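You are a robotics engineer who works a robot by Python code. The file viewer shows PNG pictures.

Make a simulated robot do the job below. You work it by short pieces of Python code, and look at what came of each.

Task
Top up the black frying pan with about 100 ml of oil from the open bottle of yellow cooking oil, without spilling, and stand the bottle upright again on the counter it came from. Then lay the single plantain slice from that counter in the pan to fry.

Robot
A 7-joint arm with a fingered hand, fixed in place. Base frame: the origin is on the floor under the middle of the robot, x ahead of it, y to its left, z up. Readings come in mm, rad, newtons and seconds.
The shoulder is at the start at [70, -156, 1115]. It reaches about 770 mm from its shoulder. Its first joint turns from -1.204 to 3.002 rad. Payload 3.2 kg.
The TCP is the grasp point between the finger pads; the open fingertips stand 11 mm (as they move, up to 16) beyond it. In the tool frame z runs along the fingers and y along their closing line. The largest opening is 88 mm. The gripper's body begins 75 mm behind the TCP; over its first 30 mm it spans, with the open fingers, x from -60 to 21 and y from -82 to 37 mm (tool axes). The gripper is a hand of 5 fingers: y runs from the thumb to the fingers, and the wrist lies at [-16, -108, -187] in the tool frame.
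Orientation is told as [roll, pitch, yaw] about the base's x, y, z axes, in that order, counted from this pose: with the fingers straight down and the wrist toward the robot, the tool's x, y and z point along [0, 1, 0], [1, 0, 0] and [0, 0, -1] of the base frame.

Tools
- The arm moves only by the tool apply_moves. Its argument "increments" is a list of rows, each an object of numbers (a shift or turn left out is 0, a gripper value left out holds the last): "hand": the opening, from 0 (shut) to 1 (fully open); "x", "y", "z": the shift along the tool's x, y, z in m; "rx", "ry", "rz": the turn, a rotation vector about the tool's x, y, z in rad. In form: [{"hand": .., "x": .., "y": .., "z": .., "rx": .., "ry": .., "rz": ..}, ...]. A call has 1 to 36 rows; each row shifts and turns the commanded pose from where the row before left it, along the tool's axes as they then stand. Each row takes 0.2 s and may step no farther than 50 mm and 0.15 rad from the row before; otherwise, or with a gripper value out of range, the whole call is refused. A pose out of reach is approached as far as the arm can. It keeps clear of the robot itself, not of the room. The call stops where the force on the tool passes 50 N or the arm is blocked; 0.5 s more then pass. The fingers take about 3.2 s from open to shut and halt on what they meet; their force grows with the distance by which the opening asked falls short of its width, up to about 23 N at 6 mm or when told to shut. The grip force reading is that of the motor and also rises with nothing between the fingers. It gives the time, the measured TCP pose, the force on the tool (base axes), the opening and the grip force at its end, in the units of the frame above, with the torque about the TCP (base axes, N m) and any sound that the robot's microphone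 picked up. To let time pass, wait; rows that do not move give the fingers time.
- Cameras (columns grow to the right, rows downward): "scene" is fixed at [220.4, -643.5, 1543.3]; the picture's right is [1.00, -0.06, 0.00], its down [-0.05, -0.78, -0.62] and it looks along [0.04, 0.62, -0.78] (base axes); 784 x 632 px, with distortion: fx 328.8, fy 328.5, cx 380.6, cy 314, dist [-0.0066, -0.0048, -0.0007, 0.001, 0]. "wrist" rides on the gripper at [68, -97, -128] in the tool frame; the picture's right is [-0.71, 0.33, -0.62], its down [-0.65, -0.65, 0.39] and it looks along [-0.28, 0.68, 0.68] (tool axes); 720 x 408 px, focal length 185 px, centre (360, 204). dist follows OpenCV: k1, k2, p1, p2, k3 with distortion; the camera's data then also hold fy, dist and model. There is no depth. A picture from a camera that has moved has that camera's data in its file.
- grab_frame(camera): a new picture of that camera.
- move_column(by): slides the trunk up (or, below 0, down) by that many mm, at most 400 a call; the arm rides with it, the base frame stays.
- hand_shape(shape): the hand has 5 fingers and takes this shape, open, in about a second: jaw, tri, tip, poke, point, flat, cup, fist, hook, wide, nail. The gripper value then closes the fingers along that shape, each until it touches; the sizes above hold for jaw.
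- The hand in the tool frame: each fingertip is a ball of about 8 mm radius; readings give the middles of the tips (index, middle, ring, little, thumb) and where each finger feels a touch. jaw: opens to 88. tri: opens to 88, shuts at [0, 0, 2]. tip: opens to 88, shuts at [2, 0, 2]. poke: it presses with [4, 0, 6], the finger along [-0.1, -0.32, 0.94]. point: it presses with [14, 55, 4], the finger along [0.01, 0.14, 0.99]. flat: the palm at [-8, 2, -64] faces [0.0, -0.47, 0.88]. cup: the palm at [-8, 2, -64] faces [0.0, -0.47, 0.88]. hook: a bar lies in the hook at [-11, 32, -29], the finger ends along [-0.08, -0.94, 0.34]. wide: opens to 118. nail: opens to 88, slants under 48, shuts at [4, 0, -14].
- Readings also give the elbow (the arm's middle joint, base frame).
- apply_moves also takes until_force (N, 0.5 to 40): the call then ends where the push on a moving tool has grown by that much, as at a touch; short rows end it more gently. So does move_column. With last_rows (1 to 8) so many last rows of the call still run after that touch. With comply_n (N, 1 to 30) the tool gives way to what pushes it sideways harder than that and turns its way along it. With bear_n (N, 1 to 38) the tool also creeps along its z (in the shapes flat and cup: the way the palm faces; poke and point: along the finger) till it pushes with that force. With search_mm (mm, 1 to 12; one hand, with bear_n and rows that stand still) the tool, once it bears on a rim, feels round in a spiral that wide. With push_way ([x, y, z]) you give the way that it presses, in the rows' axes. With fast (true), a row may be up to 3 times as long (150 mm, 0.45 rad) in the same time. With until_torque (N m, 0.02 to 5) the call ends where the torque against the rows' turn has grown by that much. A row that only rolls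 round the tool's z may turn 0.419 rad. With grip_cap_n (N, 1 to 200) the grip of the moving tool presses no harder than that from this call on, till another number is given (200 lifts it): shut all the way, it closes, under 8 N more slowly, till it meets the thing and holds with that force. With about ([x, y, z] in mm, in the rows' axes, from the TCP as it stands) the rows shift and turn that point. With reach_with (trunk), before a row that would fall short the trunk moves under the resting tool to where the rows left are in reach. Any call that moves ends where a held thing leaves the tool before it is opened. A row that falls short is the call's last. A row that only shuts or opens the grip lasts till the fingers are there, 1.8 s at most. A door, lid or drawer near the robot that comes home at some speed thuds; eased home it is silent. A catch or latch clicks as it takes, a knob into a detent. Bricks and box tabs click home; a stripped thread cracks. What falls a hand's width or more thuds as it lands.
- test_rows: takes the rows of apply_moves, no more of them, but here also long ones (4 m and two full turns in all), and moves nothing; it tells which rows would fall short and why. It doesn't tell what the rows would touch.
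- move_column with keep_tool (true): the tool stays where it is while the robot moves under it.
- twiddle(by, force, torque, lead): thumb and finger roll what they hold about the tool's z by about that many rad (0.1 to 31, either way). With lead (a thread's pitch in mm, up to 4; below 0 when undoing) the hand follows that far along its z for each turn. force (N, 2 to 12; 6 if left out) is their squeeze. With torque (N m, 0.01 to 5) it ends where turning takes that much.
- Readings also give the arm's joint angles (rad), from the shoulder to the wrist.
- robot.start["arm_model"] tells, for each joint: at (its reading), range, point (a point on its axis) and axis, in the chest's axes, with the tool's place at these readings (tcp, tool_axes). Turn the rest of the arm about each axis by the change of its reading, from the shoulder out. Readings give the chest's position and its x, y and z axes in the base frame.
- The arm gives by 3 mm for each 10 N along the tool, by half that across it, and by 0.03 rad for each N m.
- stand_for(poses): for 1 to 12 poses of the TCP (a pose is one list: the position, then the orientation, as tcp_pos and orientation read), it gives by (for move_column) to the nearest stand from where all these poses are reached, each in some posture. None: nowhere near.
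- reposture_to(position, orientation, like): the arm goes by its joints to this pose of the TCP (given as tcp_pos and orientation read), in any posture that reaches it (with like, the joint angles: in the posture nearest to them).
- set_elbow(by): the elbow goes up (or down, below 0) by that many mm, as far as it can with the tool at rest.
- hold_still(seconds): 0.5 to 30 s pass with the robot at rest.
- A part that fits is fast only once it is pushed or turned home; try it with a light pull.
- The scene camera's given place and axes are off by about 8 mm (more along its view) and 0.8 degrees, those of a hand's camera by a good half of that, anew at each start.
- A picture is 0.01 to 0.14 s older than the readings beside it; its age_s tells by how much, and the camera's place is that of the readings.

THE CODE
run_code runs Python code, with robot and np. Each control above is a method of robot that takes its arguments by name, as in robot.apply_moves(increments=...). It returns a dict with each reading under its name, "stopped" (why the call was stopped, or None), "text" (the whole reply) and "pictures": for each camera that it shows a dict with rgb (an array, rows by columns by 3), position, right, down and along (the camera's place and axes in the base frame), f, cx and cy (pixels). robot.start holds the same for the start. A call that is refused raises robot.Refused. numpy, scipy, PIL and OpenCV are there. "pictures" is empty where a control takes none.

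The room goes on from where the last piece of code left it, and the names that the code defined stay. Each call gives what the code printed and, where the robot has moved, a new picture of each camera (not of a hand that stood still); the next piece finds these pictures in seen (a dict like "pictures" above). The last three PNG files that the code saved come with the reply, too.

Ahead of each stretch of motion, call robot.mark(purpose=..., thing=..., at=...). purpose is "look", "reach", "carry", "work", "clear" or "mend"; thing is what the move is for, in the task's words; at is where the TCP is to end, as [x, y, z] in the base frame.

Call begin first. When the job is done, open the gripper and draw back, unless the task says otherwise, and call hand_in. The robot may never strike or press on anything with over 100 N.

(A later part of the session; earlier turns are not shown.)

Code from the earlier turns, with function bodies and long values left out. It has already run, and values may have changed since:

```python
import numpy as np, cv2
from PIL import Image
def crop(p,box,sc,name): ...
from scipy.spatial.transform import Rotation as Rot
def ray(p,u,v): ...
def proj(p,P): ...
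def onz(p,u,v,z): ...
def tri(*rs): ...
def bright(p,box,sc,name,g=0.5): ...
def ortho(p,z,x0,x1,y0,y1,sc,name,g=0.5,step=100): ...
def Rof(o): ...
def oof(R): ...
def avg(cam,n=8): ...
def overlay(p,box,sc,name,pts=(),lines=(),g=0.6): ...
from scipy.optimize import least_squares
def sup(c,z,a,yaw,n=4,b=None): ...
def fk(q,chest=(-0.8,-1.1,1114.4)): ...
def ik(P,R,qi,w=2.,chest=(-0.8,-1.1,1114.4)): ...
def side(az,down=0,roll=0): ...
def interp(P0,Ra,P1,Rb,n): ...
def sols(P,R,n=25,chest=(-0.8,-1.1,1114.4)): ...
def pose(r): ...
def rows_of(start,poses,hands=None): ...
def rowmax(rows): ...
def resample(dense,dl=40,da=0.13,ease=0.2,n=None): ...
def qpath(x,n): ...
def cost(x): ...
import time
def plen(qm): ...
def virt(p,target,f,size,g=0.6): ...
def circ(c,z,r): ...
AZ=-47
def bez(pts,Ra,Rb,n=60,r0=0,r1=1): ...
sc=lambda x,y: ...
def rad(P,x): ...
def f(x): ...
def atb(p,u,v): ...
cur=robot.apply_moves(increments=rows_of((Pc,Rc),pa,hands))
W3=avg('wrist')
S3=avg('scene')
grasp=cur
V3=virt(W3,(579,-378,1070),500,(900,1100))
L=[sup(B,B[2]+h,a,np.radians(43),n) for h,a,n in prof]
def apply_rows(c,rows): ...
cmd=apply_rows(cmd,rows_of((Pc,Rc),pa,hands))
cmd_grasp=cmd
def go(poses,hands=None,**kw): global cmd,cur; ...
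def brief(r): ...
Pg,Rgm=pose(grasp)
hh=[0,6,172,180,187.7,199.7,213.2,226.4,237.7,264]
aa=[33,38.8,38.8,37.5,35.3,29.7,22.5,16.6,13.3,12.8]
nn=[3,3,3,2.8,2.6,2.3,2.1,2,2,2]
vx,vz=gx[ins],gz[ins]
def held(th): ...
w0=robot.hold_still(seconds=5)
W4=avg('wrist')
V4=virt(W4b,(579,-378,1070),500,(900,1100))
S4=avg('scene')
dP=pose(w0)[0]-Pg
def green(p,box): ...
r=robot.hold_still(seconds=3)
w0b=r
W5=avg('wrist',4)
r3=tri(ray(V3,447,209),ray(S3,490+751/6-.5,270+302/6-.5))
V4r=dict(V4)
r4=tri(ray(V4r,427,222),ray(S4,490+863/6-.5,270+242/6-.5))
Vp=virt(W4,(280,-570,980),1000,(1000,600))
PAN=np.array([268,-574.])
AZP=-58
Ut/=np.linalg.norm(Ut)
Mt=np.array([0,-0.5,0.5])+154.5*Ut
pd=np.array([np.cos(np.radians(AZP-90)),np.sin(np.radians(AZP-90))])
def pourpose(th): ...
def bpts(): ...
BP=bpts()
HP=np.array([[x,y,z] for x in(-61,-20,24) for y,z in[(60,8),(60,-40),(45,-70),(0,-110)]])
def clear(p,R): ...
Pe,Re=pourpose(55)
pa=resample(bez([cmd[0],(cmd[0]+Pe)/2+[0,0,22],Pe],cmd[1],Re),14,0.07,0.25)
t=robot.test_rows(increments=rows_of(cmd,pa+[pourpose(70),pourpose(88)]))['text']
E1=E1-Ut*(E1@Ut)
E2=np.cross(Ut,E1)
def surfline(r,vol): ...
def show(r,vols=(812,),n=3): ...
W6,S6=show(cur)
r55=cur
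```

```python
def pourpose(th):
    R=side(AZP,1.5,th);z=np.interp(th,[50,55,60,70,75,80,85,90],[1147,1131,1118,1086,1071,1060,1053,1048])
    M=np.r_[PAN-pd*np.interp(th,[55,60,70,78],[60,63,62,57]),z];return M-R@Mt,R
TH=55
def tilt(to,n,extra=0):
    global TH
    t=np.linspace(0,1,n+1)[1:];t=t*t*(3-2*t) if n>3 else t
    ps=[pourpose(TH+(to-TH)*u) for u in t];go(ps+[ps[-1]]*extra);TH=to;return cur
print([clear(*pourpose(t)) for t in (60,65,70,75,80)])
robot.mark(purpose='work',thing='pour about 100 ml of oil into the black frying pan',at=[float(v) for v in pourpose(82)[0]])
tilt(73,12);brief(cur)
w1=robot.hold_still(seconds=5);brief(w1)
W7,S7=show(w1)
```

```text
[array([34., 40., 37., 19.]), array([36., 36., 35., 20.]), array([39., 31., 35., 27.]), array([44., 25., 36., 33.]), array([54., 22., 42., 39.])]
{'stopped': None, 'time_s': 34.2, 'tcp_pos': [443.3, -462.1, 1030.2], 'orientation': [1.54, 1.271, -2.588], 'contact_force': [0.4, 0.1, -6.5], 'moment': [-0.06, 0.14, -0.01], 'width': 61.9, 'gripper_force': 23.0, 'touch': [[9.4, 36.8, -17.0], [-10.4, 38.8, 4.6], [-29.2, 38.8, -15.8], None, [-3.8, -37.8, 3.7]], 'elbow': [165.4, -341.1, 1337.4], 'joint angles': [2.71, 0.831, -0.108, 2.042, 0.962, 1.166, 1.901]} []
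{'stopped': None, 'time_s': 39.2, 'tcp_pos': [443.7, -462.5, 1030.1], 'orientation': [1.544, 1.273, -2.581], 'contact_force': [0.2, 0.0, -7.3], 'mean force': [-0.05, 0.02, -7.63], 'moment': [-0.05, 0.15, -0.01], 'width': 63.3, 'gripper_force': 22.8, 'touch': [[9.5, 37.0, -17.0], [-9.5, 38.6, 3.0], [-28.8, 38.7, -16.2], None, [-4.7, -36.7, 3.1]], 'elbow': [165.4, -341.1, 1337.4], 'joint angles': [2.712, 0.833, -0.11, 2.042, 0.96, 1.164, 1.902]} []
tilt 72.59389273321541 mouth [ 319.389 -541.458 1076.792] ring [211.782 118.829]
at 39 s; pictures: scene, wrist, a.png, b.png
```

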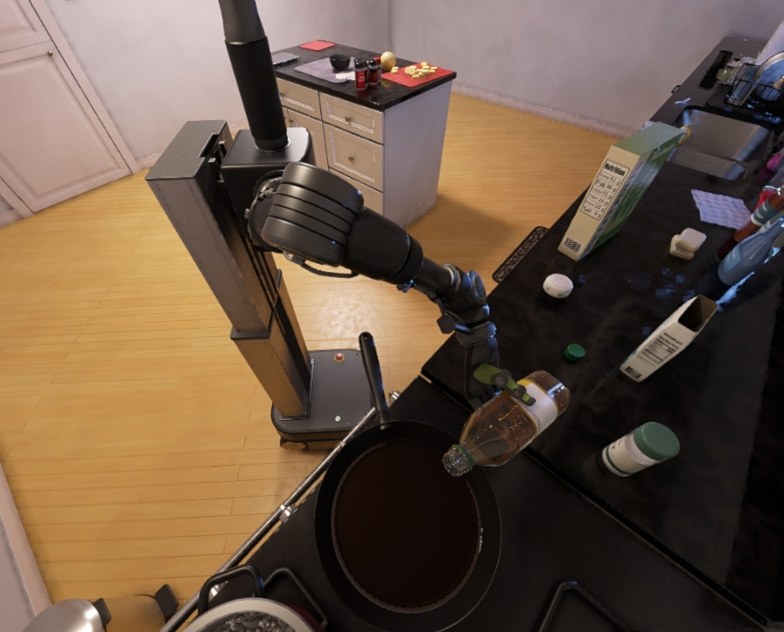

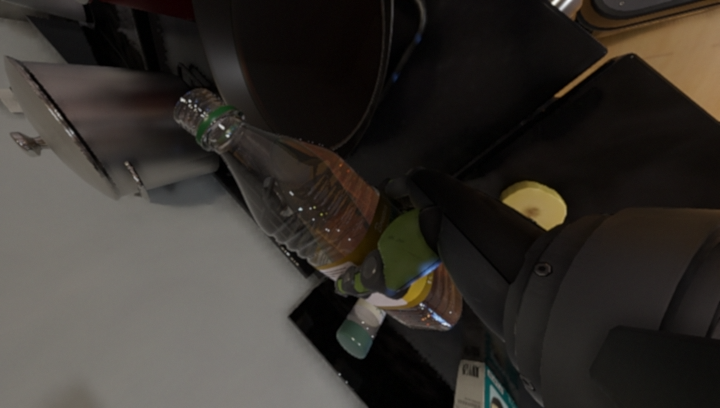

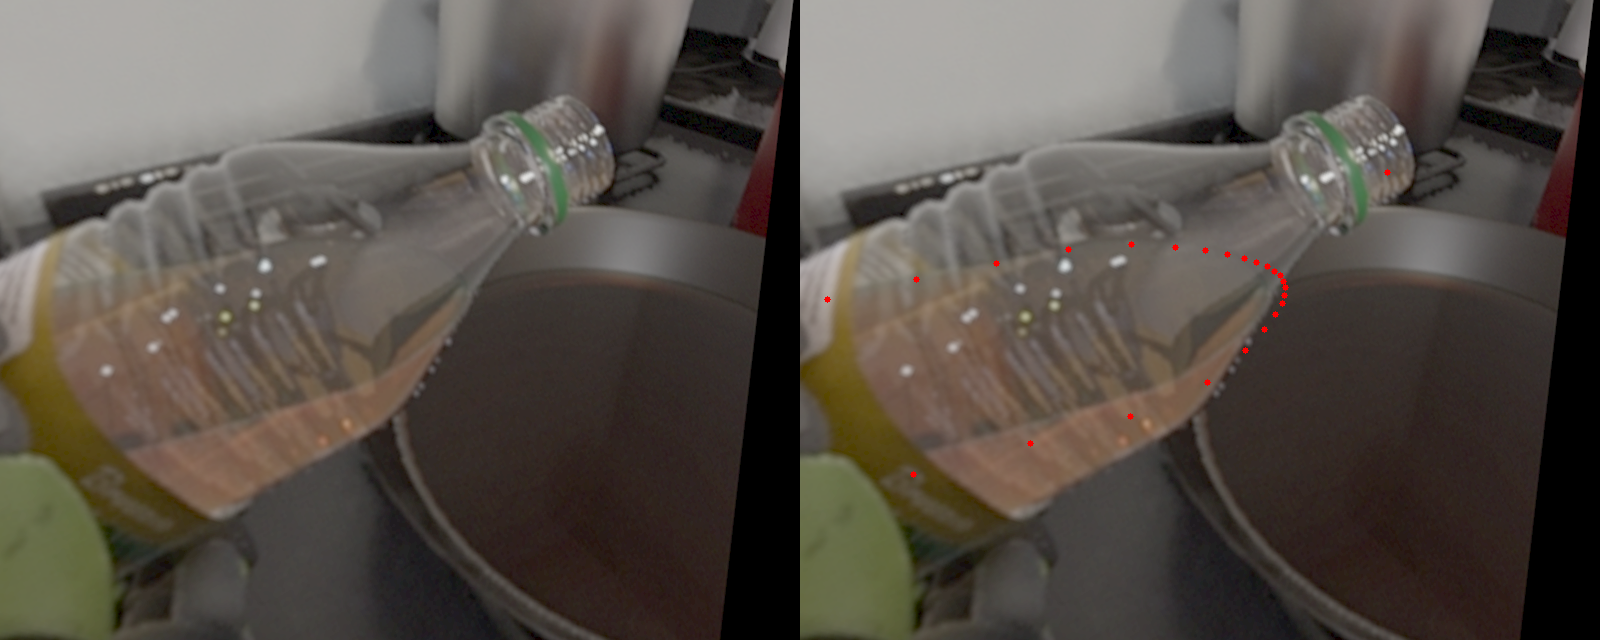

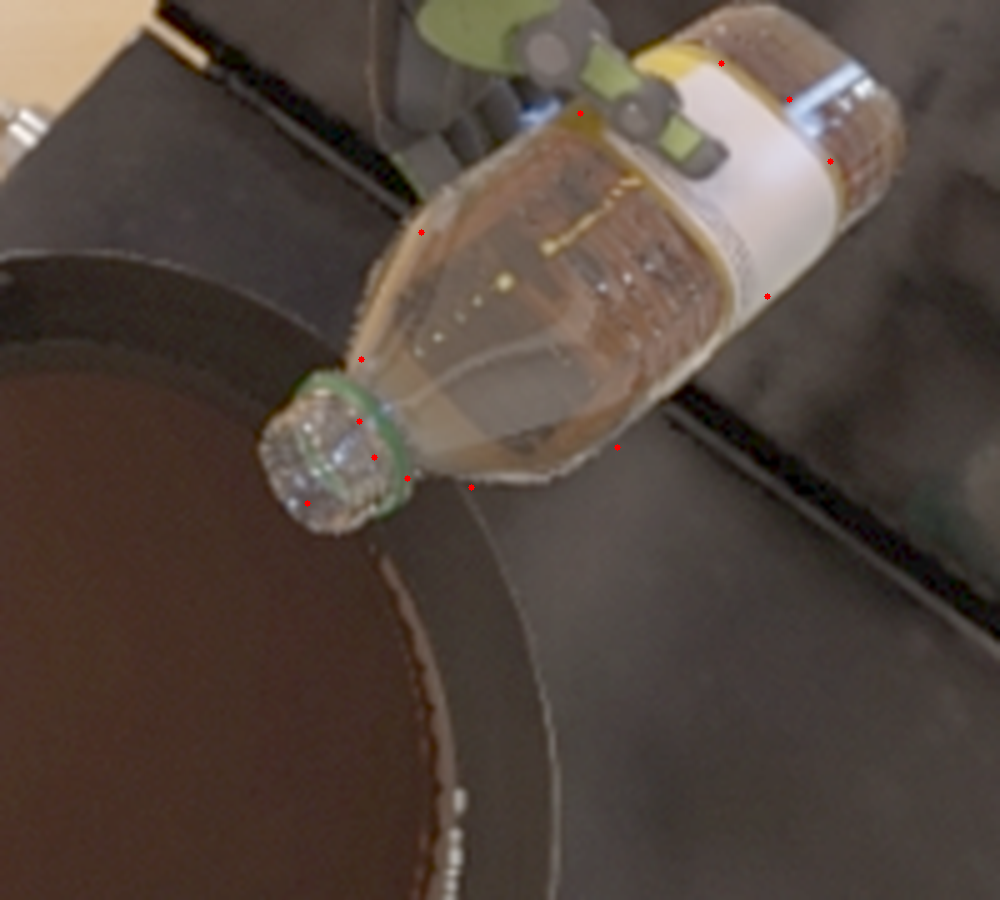

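```python
print(w1['fingertips'])
def gpix(p,c,rad_):
    x0,y0=max(0,int(c[0]-rad_)),max(0,int(c[1]-rad_));a=p['rgb'][y0:y0+2*rad_,x0:x0+2*rad_].astype(float)
    w=np.clip(a[...,1]-np.maximum(a[...,0],a[...,2])-7,0,None);Y,X=np.nonzero(w);return np.stack([X+x0,Y+y0],1),w[Y,X]
def ringfit(W,S,r,bias=np.zeros(3)):
    p,R=pose(r);c0=np.array([137,-4,-2.]);t=np.linspace(0,2*np.pi,240)
    D=[(W,*gpix(W,proj(W,p+R@c0)[0],48),0),(S,*gpix(S,proj(S,p+R@c0)[0],24),1)]
    def f(c):
        u=c/np.linalg.norm(c);e1=np.cross(u,[0,0,1.]);e1/=np.linalg.norm(e1);e2=np.cross(u,e1)
        C=(c+16.5*(np.cos(t)[:,None]*e1+np.sin(t)[:,None]*e2))@R.T+p;out=[]
        for cam,px,w,b in D:
            uv=proj(cam,C+b*bias);d=px[:,None]-uv[None];i=np.argmin((d**2).sum(2),1);T=np.gradient(uv,axis=0)[i];T/=np.linalg.norm(T,axis=1)[:,None]
            dd=d[np.arange(len(i)),i];out.append((dd[:,0]*T[:,1]-dd[:,1]*T[:,0])*np.sqrt(w/w.sum()*100))
        return np.concatenate(out)
    o_=least_squares(f,c0,loss='soft_l1',diff_step=None,max_nfev=15);c=o_.x;u=R@c/np.linalg.norm(c)
    return c,np.degrees(np.arccos(u[2])),o_.cost
bias=np.array([-3.5,3.5,0])
t0=time.time()
for a in ((W3,S3,grasp),(W4,S4,w0),(W6,S6,r55),(W7,S7,w1)): print(ringfit(*a,bias))
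print(time.time()-t0)
r=robot.grab_frame(camera='wrist');print(r.keys())
```

```text
[[9.1, 44.9, -0.2], [-9.8, 43.9, 2.9], [-27.1, 51.1, -1.6], [-46.1, 48.9, -21.2], [-3.4, -42.7, 1.5]]
(array([137.862,  -2.048,  -7.83 ]), np.float64(1.3010897191888549), np.float64(102.21692883433892))
(array([136.022,  -4.215,   0.21 ]), np.float64(4.478783503595248), np.float64(96.62282265324521))
(array([136.729,  -2.494,  -3.627]), np.float64(54.01691899891863), np.float64(99.80113485407625))
(array([136.185,  -9.637,  -1.966]), np.float64(68.89177659621689), np.float64(137.80403778068458))
0.33203721046447754
dict_keys(['stopped', 'text', 'taken', 'pictures'])
at 39 s; pictures: none, as the robot has not moved
```

```python
tilt(81,8,5);brief(cur);print(cur['fingertips'])
W8,S8=show(cur,n=1);r8=cur;print(ringfit(W8,S8,cur,bias))
```

```text
{'stopped': None, 'time_s': 41.9, 'tcp_pos': [446.1, -462.1, 1031.6], 'orientation': [1.545, 1.413, -2.584], 'contact_force': [0.2, -0.4, -7.9], 'mean force': [-0.26, -0.11, -7.83], 'moment': [-0.05, 0.1, 0.03], 'width': 63.3, 'gripper_force': 22.9, 'touch': [[9.9, 36.9, -16.5], [-9.4, 39.5, 3.3], [-28.9, 39.5, -16.0], None, [-4.2, -36.8, 2.6]], 'elbow': [145.3, -350.5, 1336.0], 'joint angles': [2.81, 0.883, -0.168, 2.079, 0.897, 1.11, 1.986]} []
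[[9.1, 44.9, -0.2], [-9.8, 43.9, 2.9], [-27.1, 51.1, -1.6], [-46.1, 48.9, -21.2], [-3.4, -42.7, 1.5]]
tilt 80.61527620688993 mouth [ 317.164 -543.24  1057.285] ring [211.879 118.354]
(array([137.233, -10.972,  -3.131]), np.float64(76.38903241119131), np.float64(135.56715806570287))
at 42 s; pictures: scene, wrist, a.png, b.png
```

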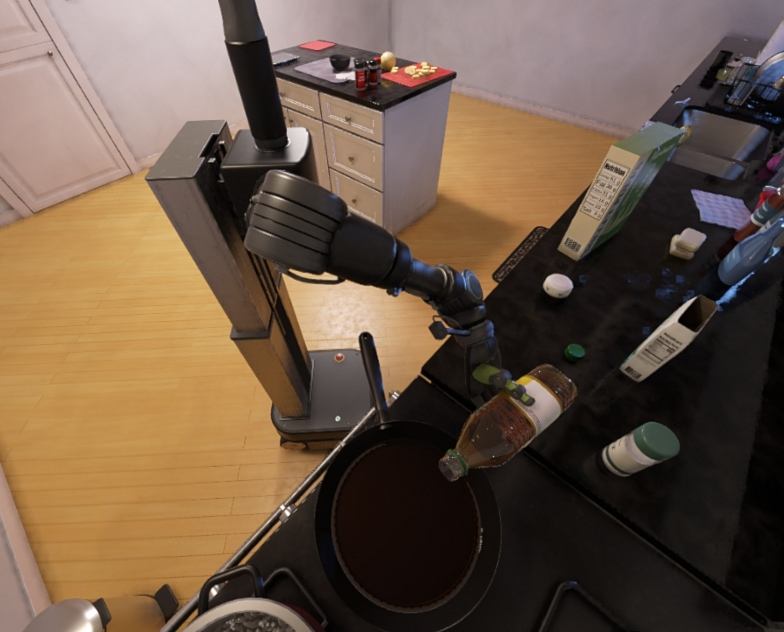

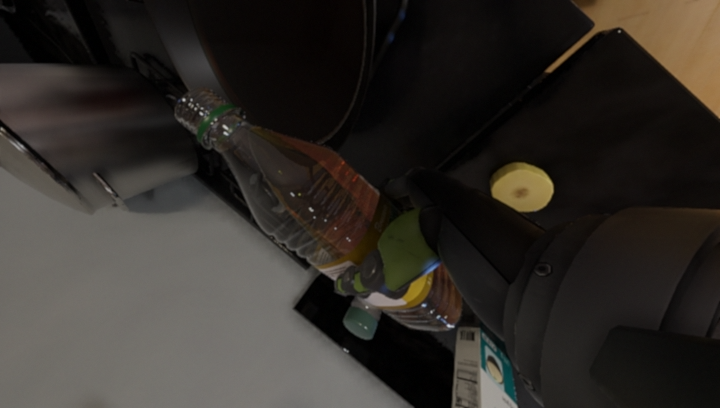

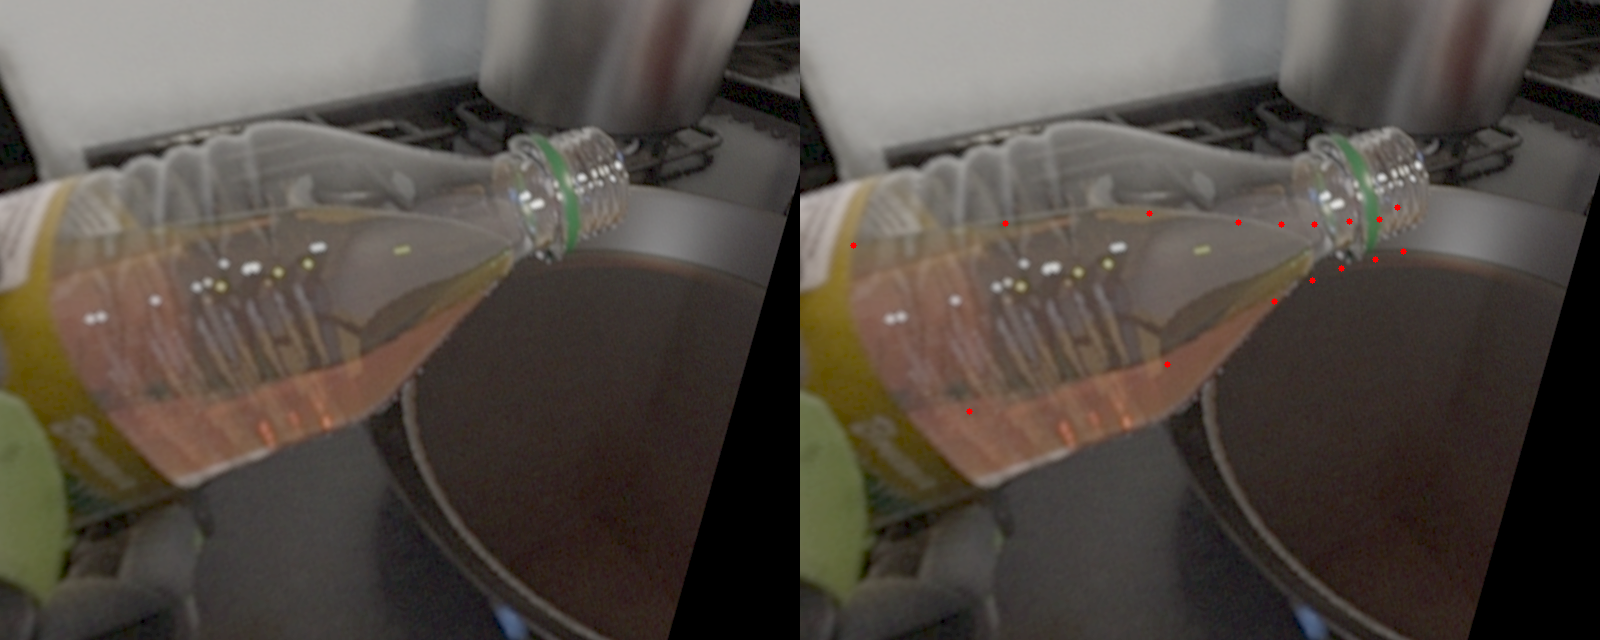

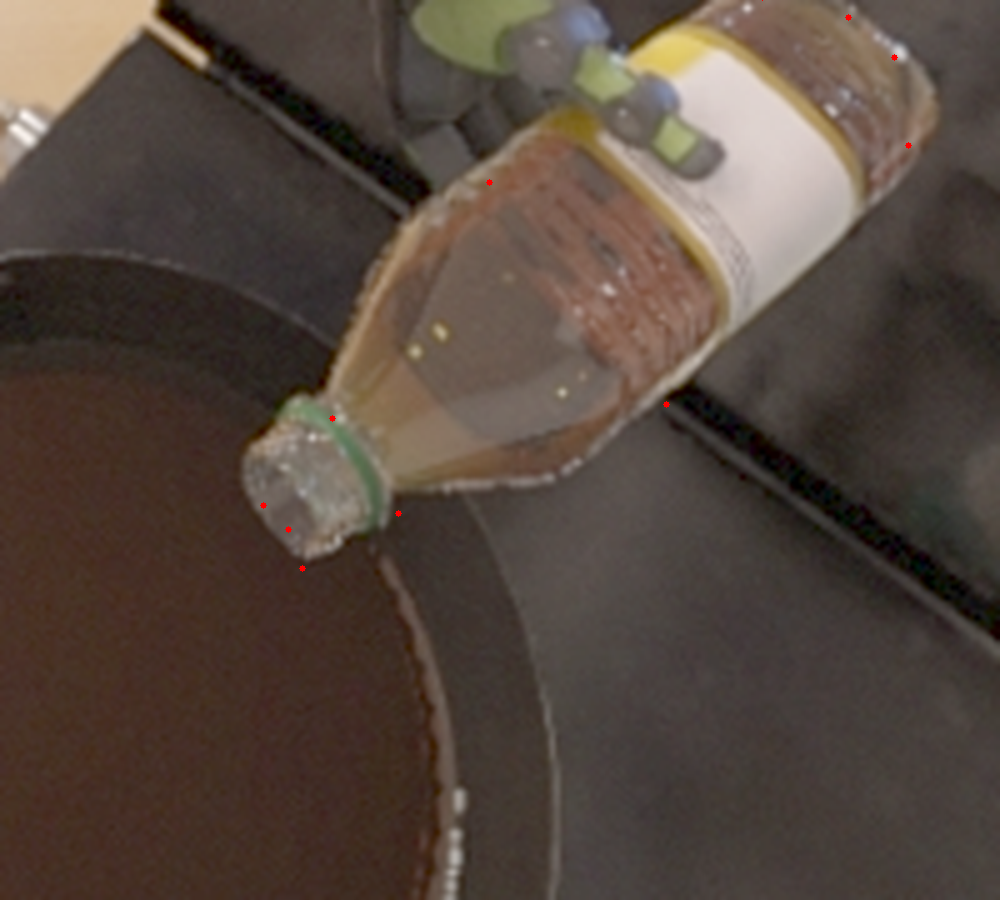

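```python
Ut=np.array([137,-10,-2.5]);Ut/=np.linalg.norm(Ut);Mt_true=154.5*Ut
log=[]
def snap(r):
    W=robot.grab_frame(camera='wrist')['pictures']['wrist'];log.append((r['time_s'],TH,r.get('mean force'),W,r));print(r['time_s'],TH,r.get('mean force'),green(W,(180,70,270,160)),r['width'],round(np.degrees(r['orientation'][1]),2))
def strip(items,name):
    ims=[]
    for t,th,f_,W,r in items:
        p,R=pose(r);V=virt(W,p+R@Mt_true-[0,0,40],560,(400,500));im=(255*(V['rgb']/255.)**.5).astype(np.uint8);cv2.putText(im,f'{t} {th}',(5,490),0,0.7,(255,255,0),2);ims.append(im)
    while len(ims)%4 and len(ims)>4: ims.append(np.zeros_like(ims[0]))
    Image.fromarray(np.vstack([np.hstack(ims[i:i+4]) for i in range(0,len(ims),4)])).save(name)
tilt(84.5,5,3);snap(cur)
for i in range(2):
    r=robot.hold_still(seconds=1.0);snap(r)
    if -r['mean force'][2]<7.0: tilt(78,3);break
print(r['text'])
strip(log,'a.png')
```

```text
43.7 84.5 [0.12, 0.19, -7.41] [212.213 117.934] 63.3 84.51
44.8 84.5 [-0.11, -0.25, -7.34] [212.208 117.972] 63.3 84.4
45.9 84.5 [0.21, 0.06, -7.62] [212.086 118.013] 63.3 84.4
time_s: 45.9
tcp_pos: [445.6, -461.3, 1037.8]
orientation: [1.582, 1.473, -2.543]
contact_force: [-0.2, -0.1, -7.7]
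mean force: [0.21, 0.06, -7.62]
moment: [-0.03, 0.12, 0.02]
width: 63.3
gripper_force: 23.0
shape: wide
fingertips: [[9.1, 44.9, -0.2], [-9.8, 43.9, 2.9], [-27.1, 51.1, -1.6], [-46.1, 48.9, -21.2], [-1.8, -42.7, 1.7]]
touch: [[9.8, 36.6, -16.4], [-10.4, 38.5, 3.2], [-29.5, 38.9, -15.6], -, [-3.0, -37.5, 3.0]]
joint angles: [2.873, 0.899, -0.206, 2.103, 0.869, 1.086, 2.021]
elbow: [137.3, -351.5, 1341.0]
trunk travel left (down, up): [-825.0, 15.0]
chest position: [0.8, -2.8, 1199.6]
chest axes: [[1.0, 0.0, -0.0013], [0.0, 1.0, 0.0027], [0.0013, -0.0027, 1.0]]
at 46 s; pictures: scene, wrist, a.png
```

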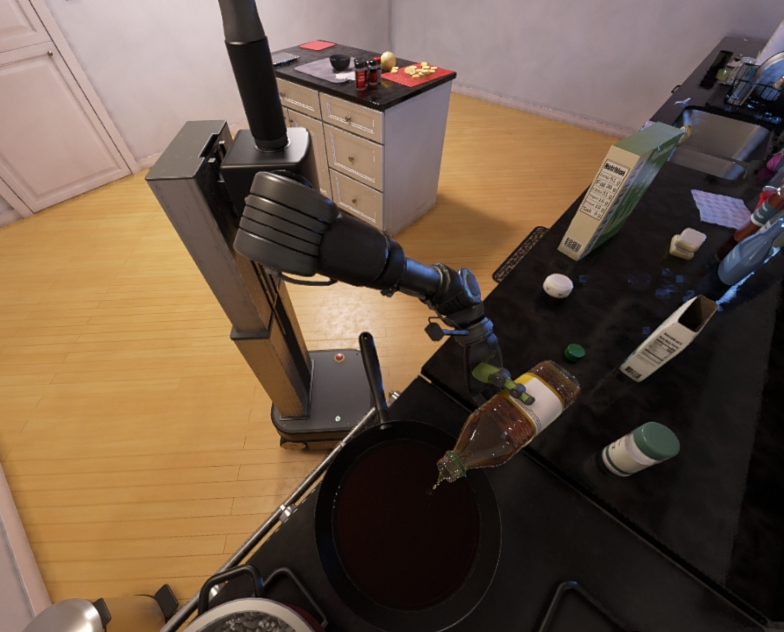

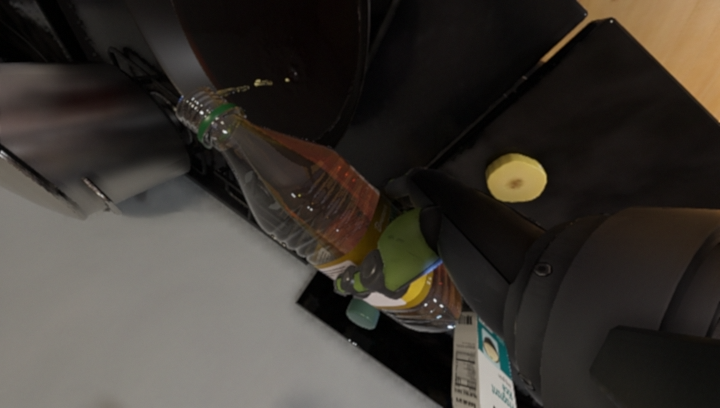

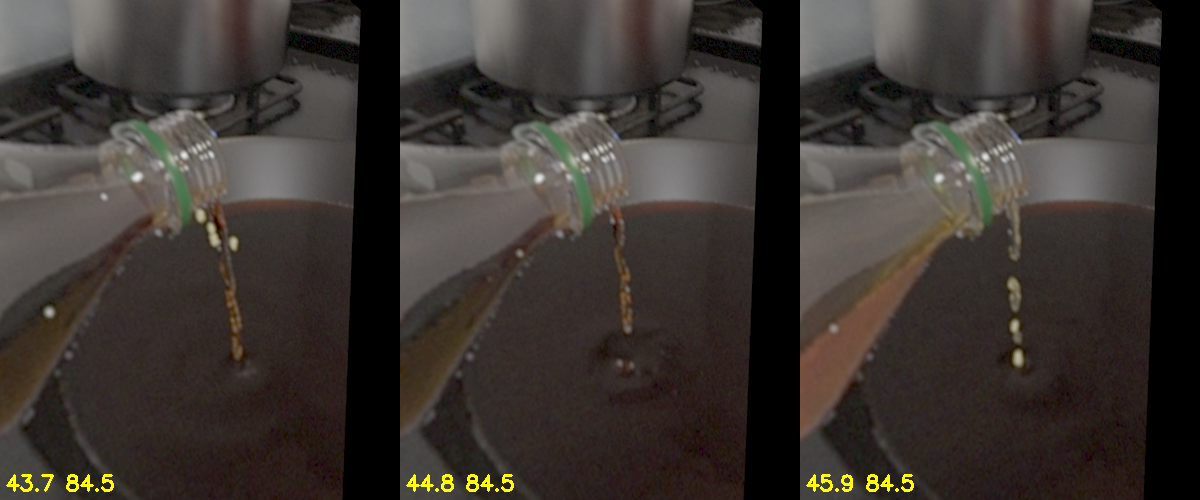

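```python
r=robot.hold_still(seconds=1.5);snap(r)
n0=len(log)-1
tilt(85.5,2,3);snap(cur)
for sec_ in (1.5,1.5,3):
    r=robot.hold_still(seconds=sec_);snap(r)
    if -r['mean force'][2]<6.7: tilt(80,3);break
strip(log[n0:],'a.png')
```

```text
51.3 84.5 [0.08, 0.13, -7.3] [212.152 117.998] 63.3 84.4
52.6 85.5 [0.2, 0.25, -7.51] [212.222 117.923] 63.3 85.71
54.2 85.5 [0.06, -0.14, -7.27] [212.001 118.036] 63.3 85.6
55.8 85.5 [0.21, -0.13, -6.87] [212.117 117.939] 63.3 85.6
58.9 85.5 [-0.03, -0.01, -6.77] [212.082 117.855] 63.3 85.6
at 59 s; pictures: scene, wrist, a.png
```

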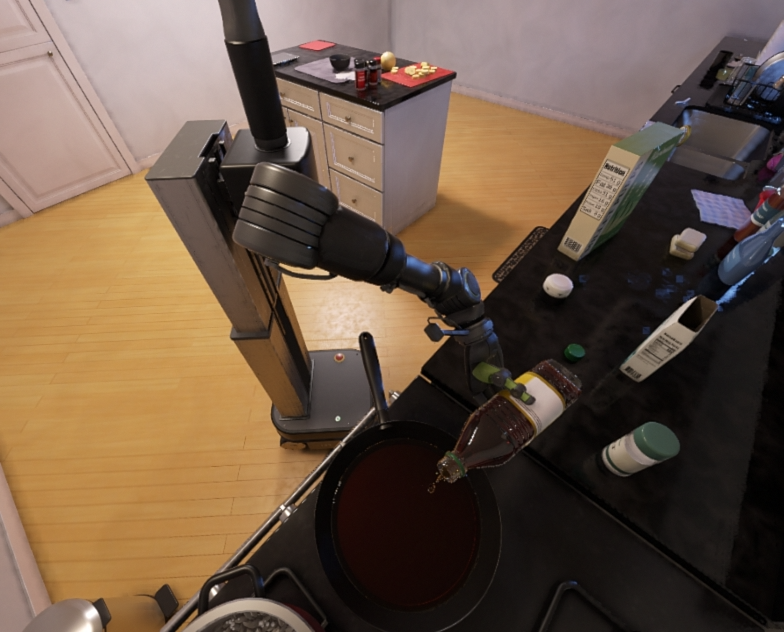

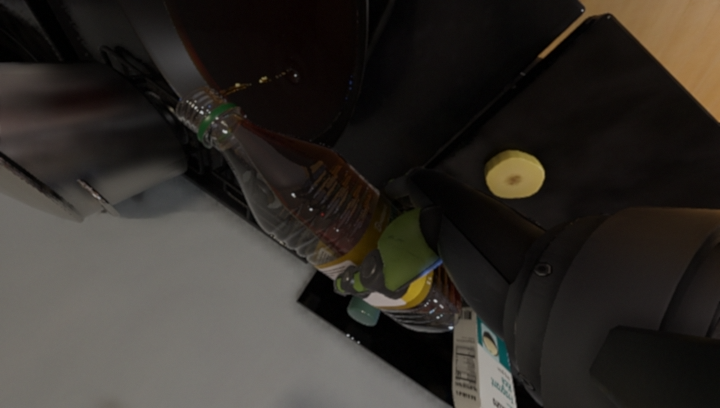

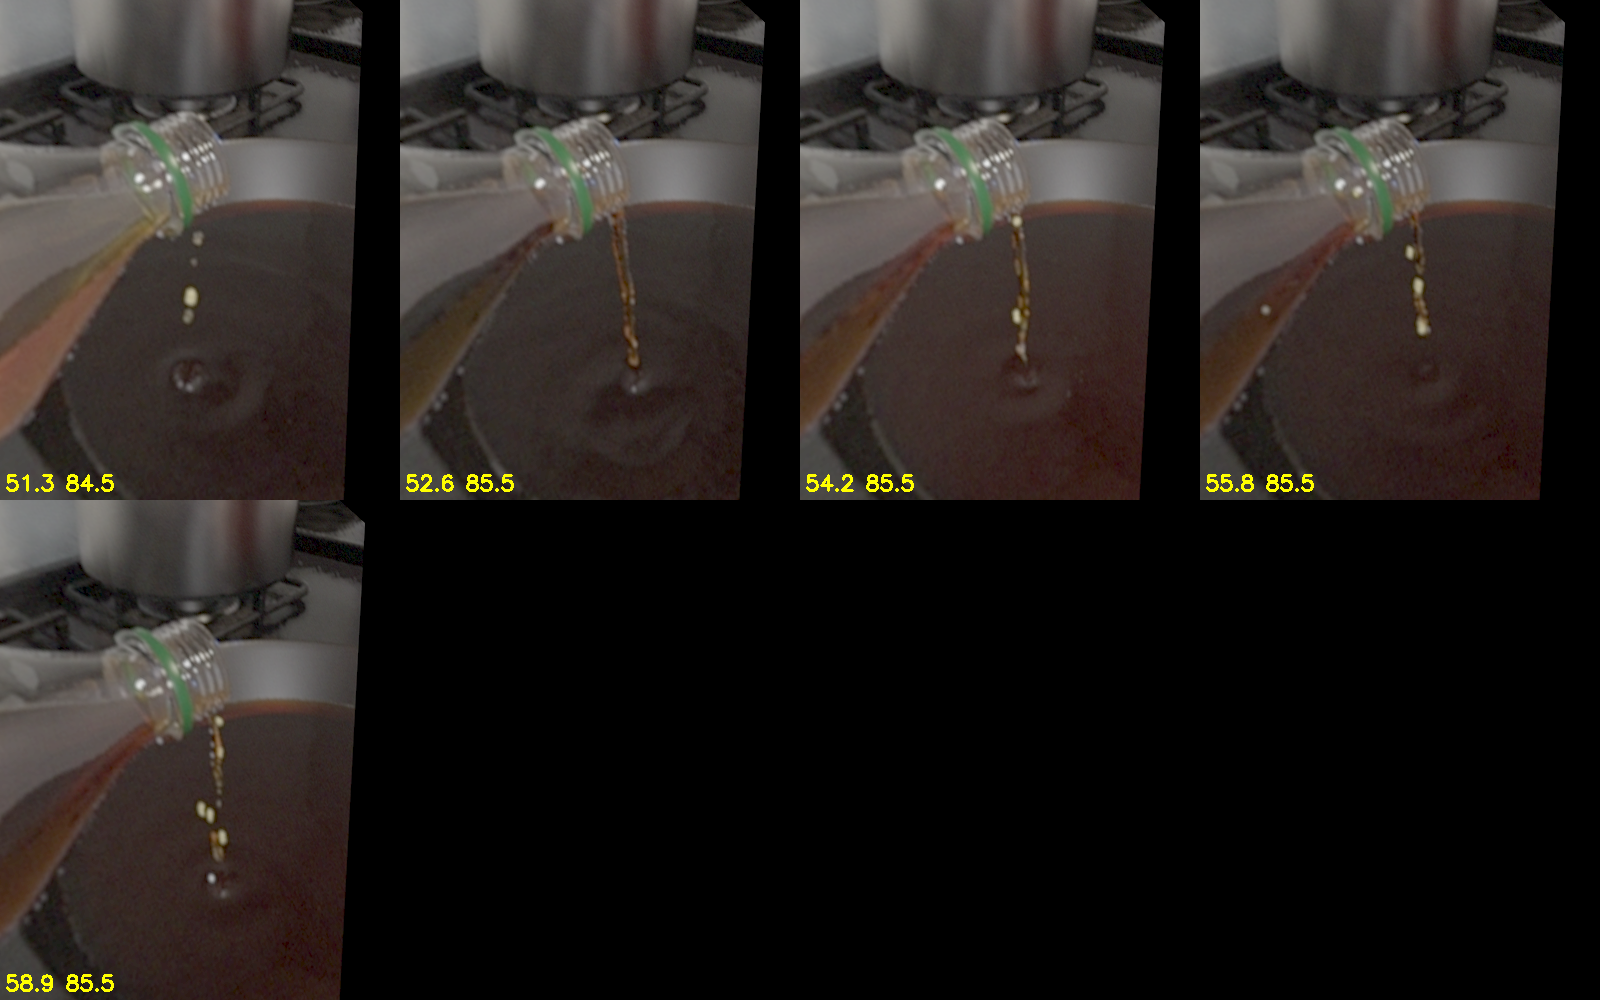

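```python
tilt(81,3,3);brief(cur)
w2=robot.hold_still(seconds=8);brief(w2)
W9=avg('wrist',4);S9=avg('scene',4);print(green(W9,(180,70,270,160)),ringfit(W9,S9,w2,bias))
print('ml',(7.69+w2['mean force'][2])/9.81/0.92*1000)
ims=[]
for W,r in ((W8,r8),(W9,w2)):
    p,R=pose(r);V=virt(W,p+R@(Mt*0.45),800,(900,700));ims.append((255*(V['rgb']/255.)**.5).astype(np.uint8))
    if r is r8: V8=V
    else: V9=V
Image.fromarray(ims[0]).save('a.png');Image.fromarray(ims[1]).save('b.png')
```

```text
{'stopped': None, 'time_s': 63.9, 'tcp_pos': [444.9, -462.2, 1034.5], 'orientation': [1.561, 1.412, -2.568], 'contact_force': [0.7, 0.1, -6.9], 'mean force': [0.0, 0.27, -6.78], 'moment': [-0.04, 0.09, -0.02], 'width': 63.3, 'gripper_force': 23.0, 'touch': [[10.3, 36.8, -17.5], [-9.7, 39.5, 3.6], [-29.8, 39.3, -15.3], None, [-3.6, -37.3, 3.6]], 'elbow': [148.9, -345.0, 1342.9], 'joint angles': [2.801, 0.846, -0.176, 2.079, 0.908, 1.086, 2.007]} []
{'stopped': None, 'time_s': 72.0, 'tcp_pos': [444.9, -462.2, 1034.4], 'orientation': [1.56, 1.412, -2.569], 'contact_force': [0.7, -0.3, -6.5], 'mean force': [0.06, 0.0, -6.68], 'moment': [-0.09, 0.12, 0.03], 'width': 63.3, 'gripper_force': 23.3, 'touch': [[9.9, 37.4, -16.8], [-9.3, 38.5, 3.2], [-28.5, 39.1, -15.6], None, [-3.1, -36.9, 2.6]], 'elbow': [148.9, -345.0, 1342.9], 'joint angles': [2.801, 0.846, -0.176, 2.08, 0.908, 1.086, 2.007]} []
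[212.381 117.664] (array([135.331,  -7.405,  -3.16 ]), np.float64(77.77108620266003), np.float64(140.0180097696525))
ml 111.90887736559861
at 72 s; pictures: scene, wrist, a.png, b.png
```

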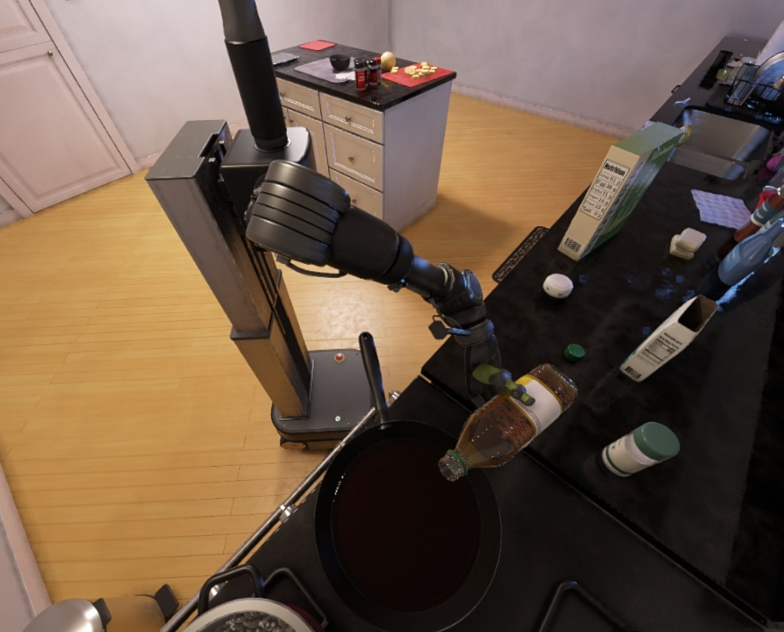

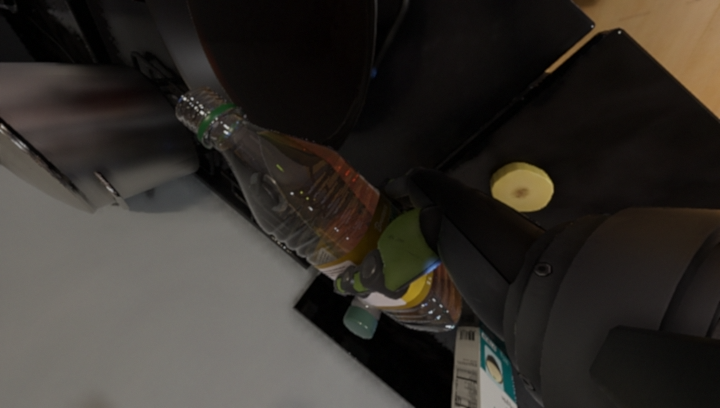

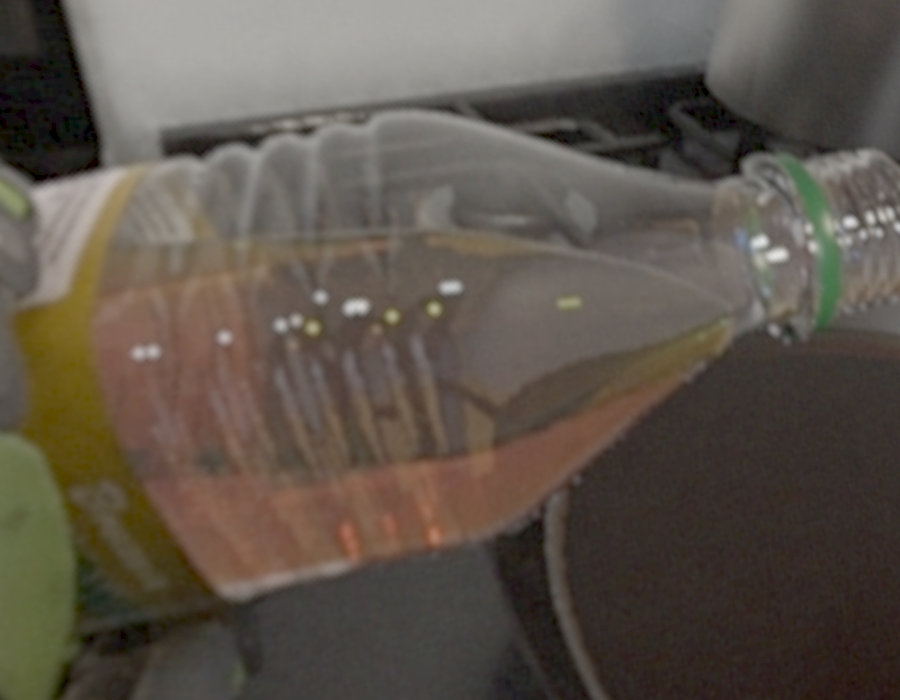

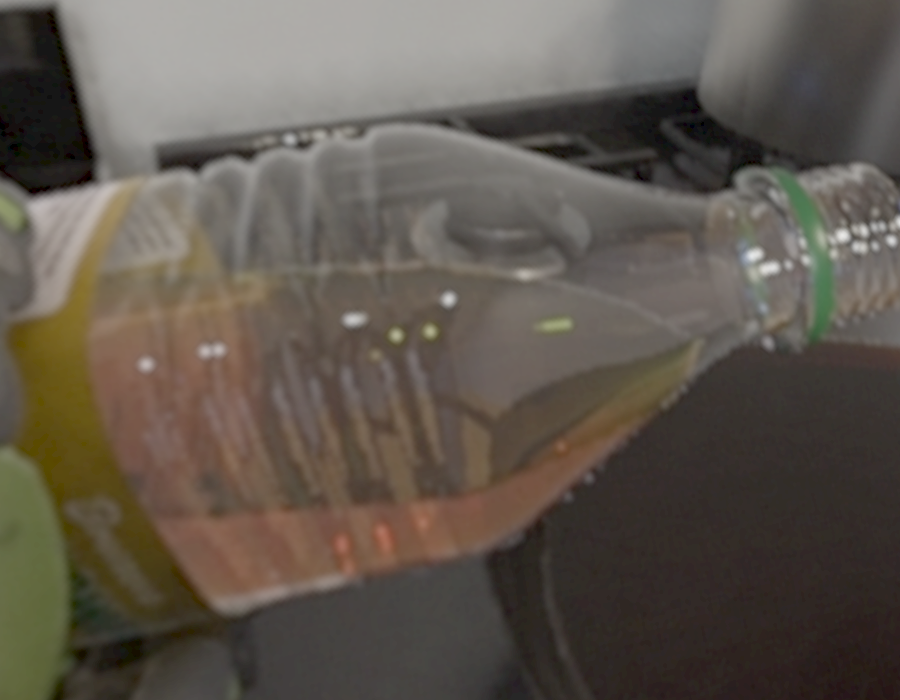

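```python
def upright(U):
    U=np.array(U)/np.linalg.norm(U);R=side(AZ);u=R@U;ax=np.cross(u,[0,0,1.]);return Rot.from_rotvec(ax/np.linalg.norm(ax)*np.arcsin(np.linalg.norm(ax))).as_matrix()@R
Rb=upright([1,-0.045,-0.03]);Pb=cmd_grasp[0]+[0,0,16]
dn=[pourpose(t) for t in np.linspace(81,55,20)]
P55,R55=dn[-1]
dn+=bez([P55,P55+[-5,-3,20],Pb+[-40,-25,30],Pb],R55,Rb,r1=0.92)[1:]
pa=resample(dn,16,0.075,0.2)
print(len(pa),np.min([clear(*x) for x in pa],0),[clear(*x)[0] for x in pa[-6:]])
t=robot.test_rows(increments=rows_of(cmd,pa))['text'];print(t)
if t.startswith('every'):
    robot.mark(purpose='carry',thing='stand the oil bottle upright again on the counter',at=[float(v) for v in cmd_grasp[0]])
    go(pa+[pa[-1]]*3);brief(cur);print(cur['fingertips'])
    W10=avg('wrist',3);S10=avg('scene',3);print(ringfit(W10,S10,cur,bias),green(W10,(180,70,270,160)))
    dP=pose(cur)[0]-Pg
    V10=virt(W10,np.array((579,-378,1070))+dP,500,(900,1100))
    overlay(V10,(100,0,800,1100),1,'a.png',lines=[l+dP for l in L])
    overlay(S10,(490,270,670,430),6,'b.png',lines=[l+dP for l in L])
```

```text
25 [13. 23. 35. 19.] [np.float64(23.0), np.float64(21.0), np.float64(19.0), np.float64(16.0), np.float64(13.0), np.float64(13.0)]
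every row is in reach
fingertips at the last pose, as now bent (base frame): [[545.0, -410.0, 1051.0], [548.0, -411.0, 1032.0], [541.0, -412.0, 1015.0], [530.0, -394.0, 996.0], [611.0, -351.0, 1043.0]]
{'stopped': None, 'time_s': 77.7, 'tcp_pos': [577.7, -378.5, 1044.0], 'orientation': [1.54, 0.047, -2.395], 'contact_force': [-1.5, -0.4, -5.6], 'mean force': [0.19, -0.04, -6.57], 'moment': [0.0, -0.02, 0.02], 'width': 63.3, 'gripper_force': 22.6, 'touch': [[8.3, 36.1, -17.3], [-10.9, 38.9, 2.9], [-28.8, 38.2, -16.1], None, [-4.7, -37.8, 3.2]], 'elbow': [310.7, -188.8, 1250.3], 'joint angles': [1.897, 0.164, 0.173, 1.218, 1.311, 1.567, 0.885]} []
[[9.1, 44.1, 0.0], [-9.8, 43.9, 2.9], [-27.6, 50.5, -0.8], [-46.1, 48.9, -21.2], [-5.3, -43.3, 1.7]]
(array([134.796, -10.148,   0.169]), np.float64(2.4414261329049562), np.float64(91.84936610594616)) [217.684 114.947]
at 78 s; pictures: scene, wrist, a.png, b.png
```

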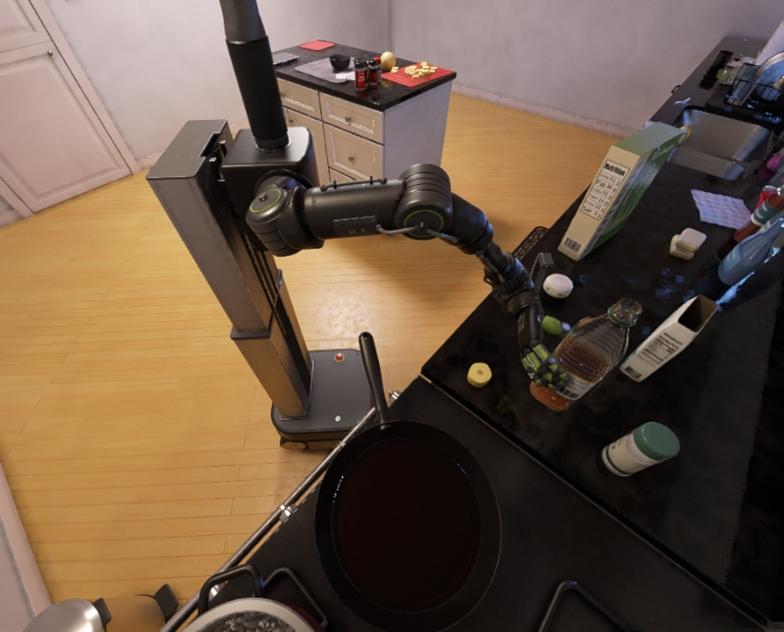

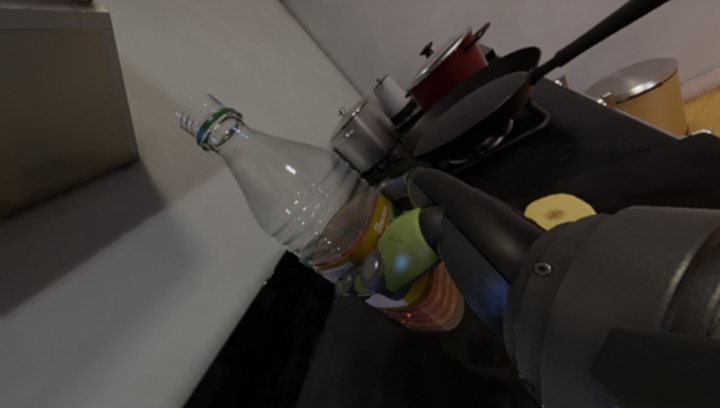

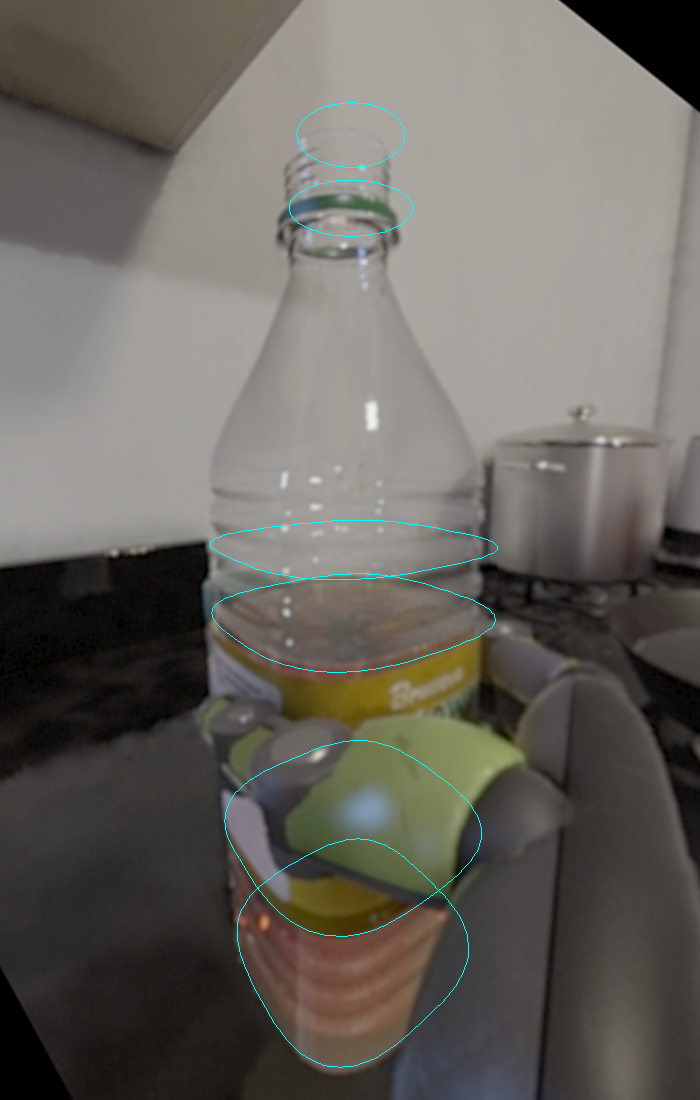

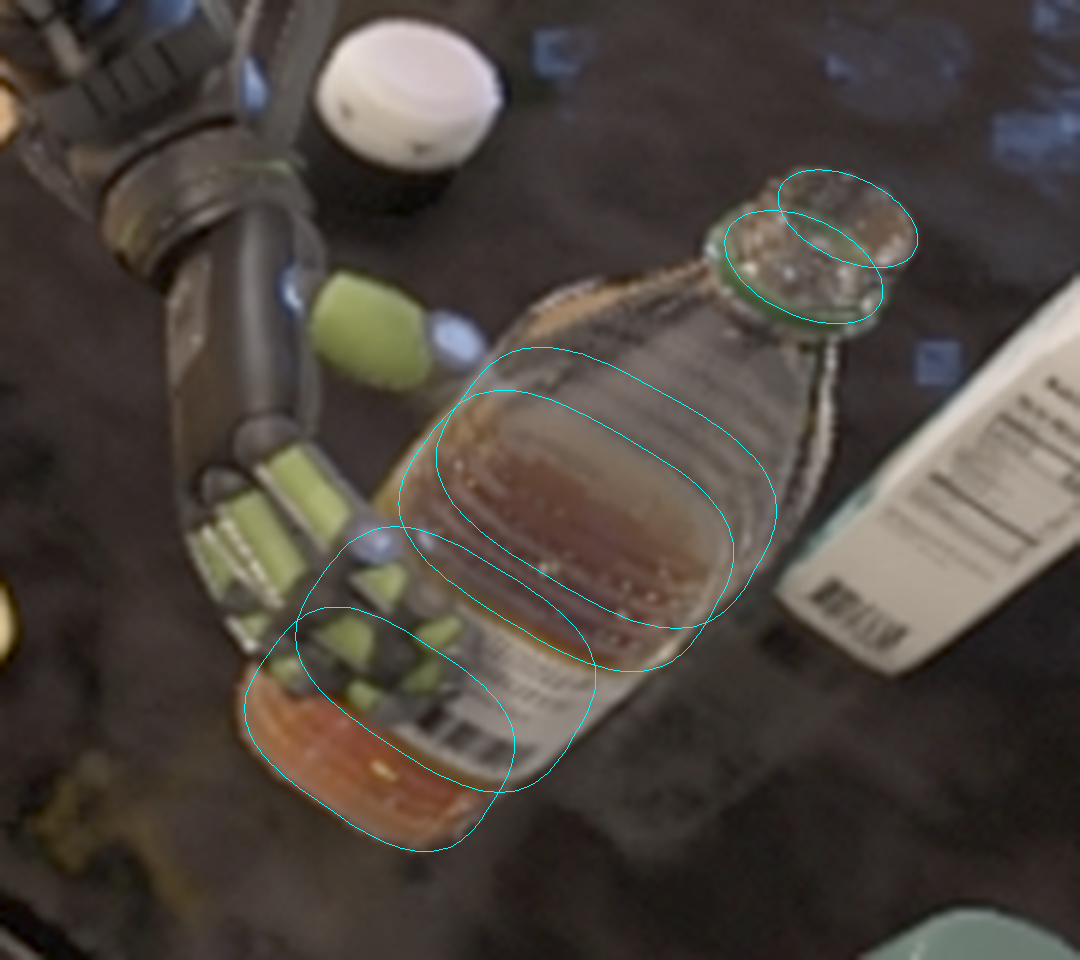

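```python
Rb2=upright([1,-0.056,-0.018])
pa=[(Pb-[0,0,d],Rb@Rot.from_rotvec(Rot.from_matrix(Rb.T@Rb2).as_rotvec()*min(1,d/10)).as_matrix()) for d in (4,8,11,12.5,14,15,16,17,18,19,20)]
go(pa,until_force=5);print(cur['text'])
```

```text
time_s: 80.1
tcp_pos: [578.3, -379.8, 1030.9]
orientation: [1.552, 0.053, -2.396]
contact_force: [0.0, 1.5, -2.5]
moment: [0.01, 0.08, -0.03]
width: 64.8
gripper_force: 23.0
shape: wide
fingertips: [[9.1, 44.1, 0.0], [-10.5, 42.4, 2.9], [-27.0, 50.5, -1.5], [-46.1, 48.9, -21.2], [-4.1, -43.7, 2.0]]
touch: [[9.9, 35.9, -17.4], [-10.2, 37.9, 4.1], [-29.2, 37.8, -16.0], -, [-3.7, -37.8, 3.1]]
joint angles: [1.838, 0.157, 0.173, 1.169, 1.307, 1.566, 0.904]
elbow: [315.9, -189.7, 1239.2]
joints allow a turn about the tool's z of: [2.618, -3.316]
trunk travel left (down, up): [-825.0, 15.0]
chest position: [1.9, -1.7, 1199.7]
chest axes: [[1.0, 0.0, -0.0015], [0.0, 1.0, 0.0013], [0.0015, -0.0013, 1.0]]
stopped in row 9: the force on the tool changed by as much as was asked; the commanded pose now lies on the row's line, as far along as the tool got
at 80 s; pictures: scene, wrist
```

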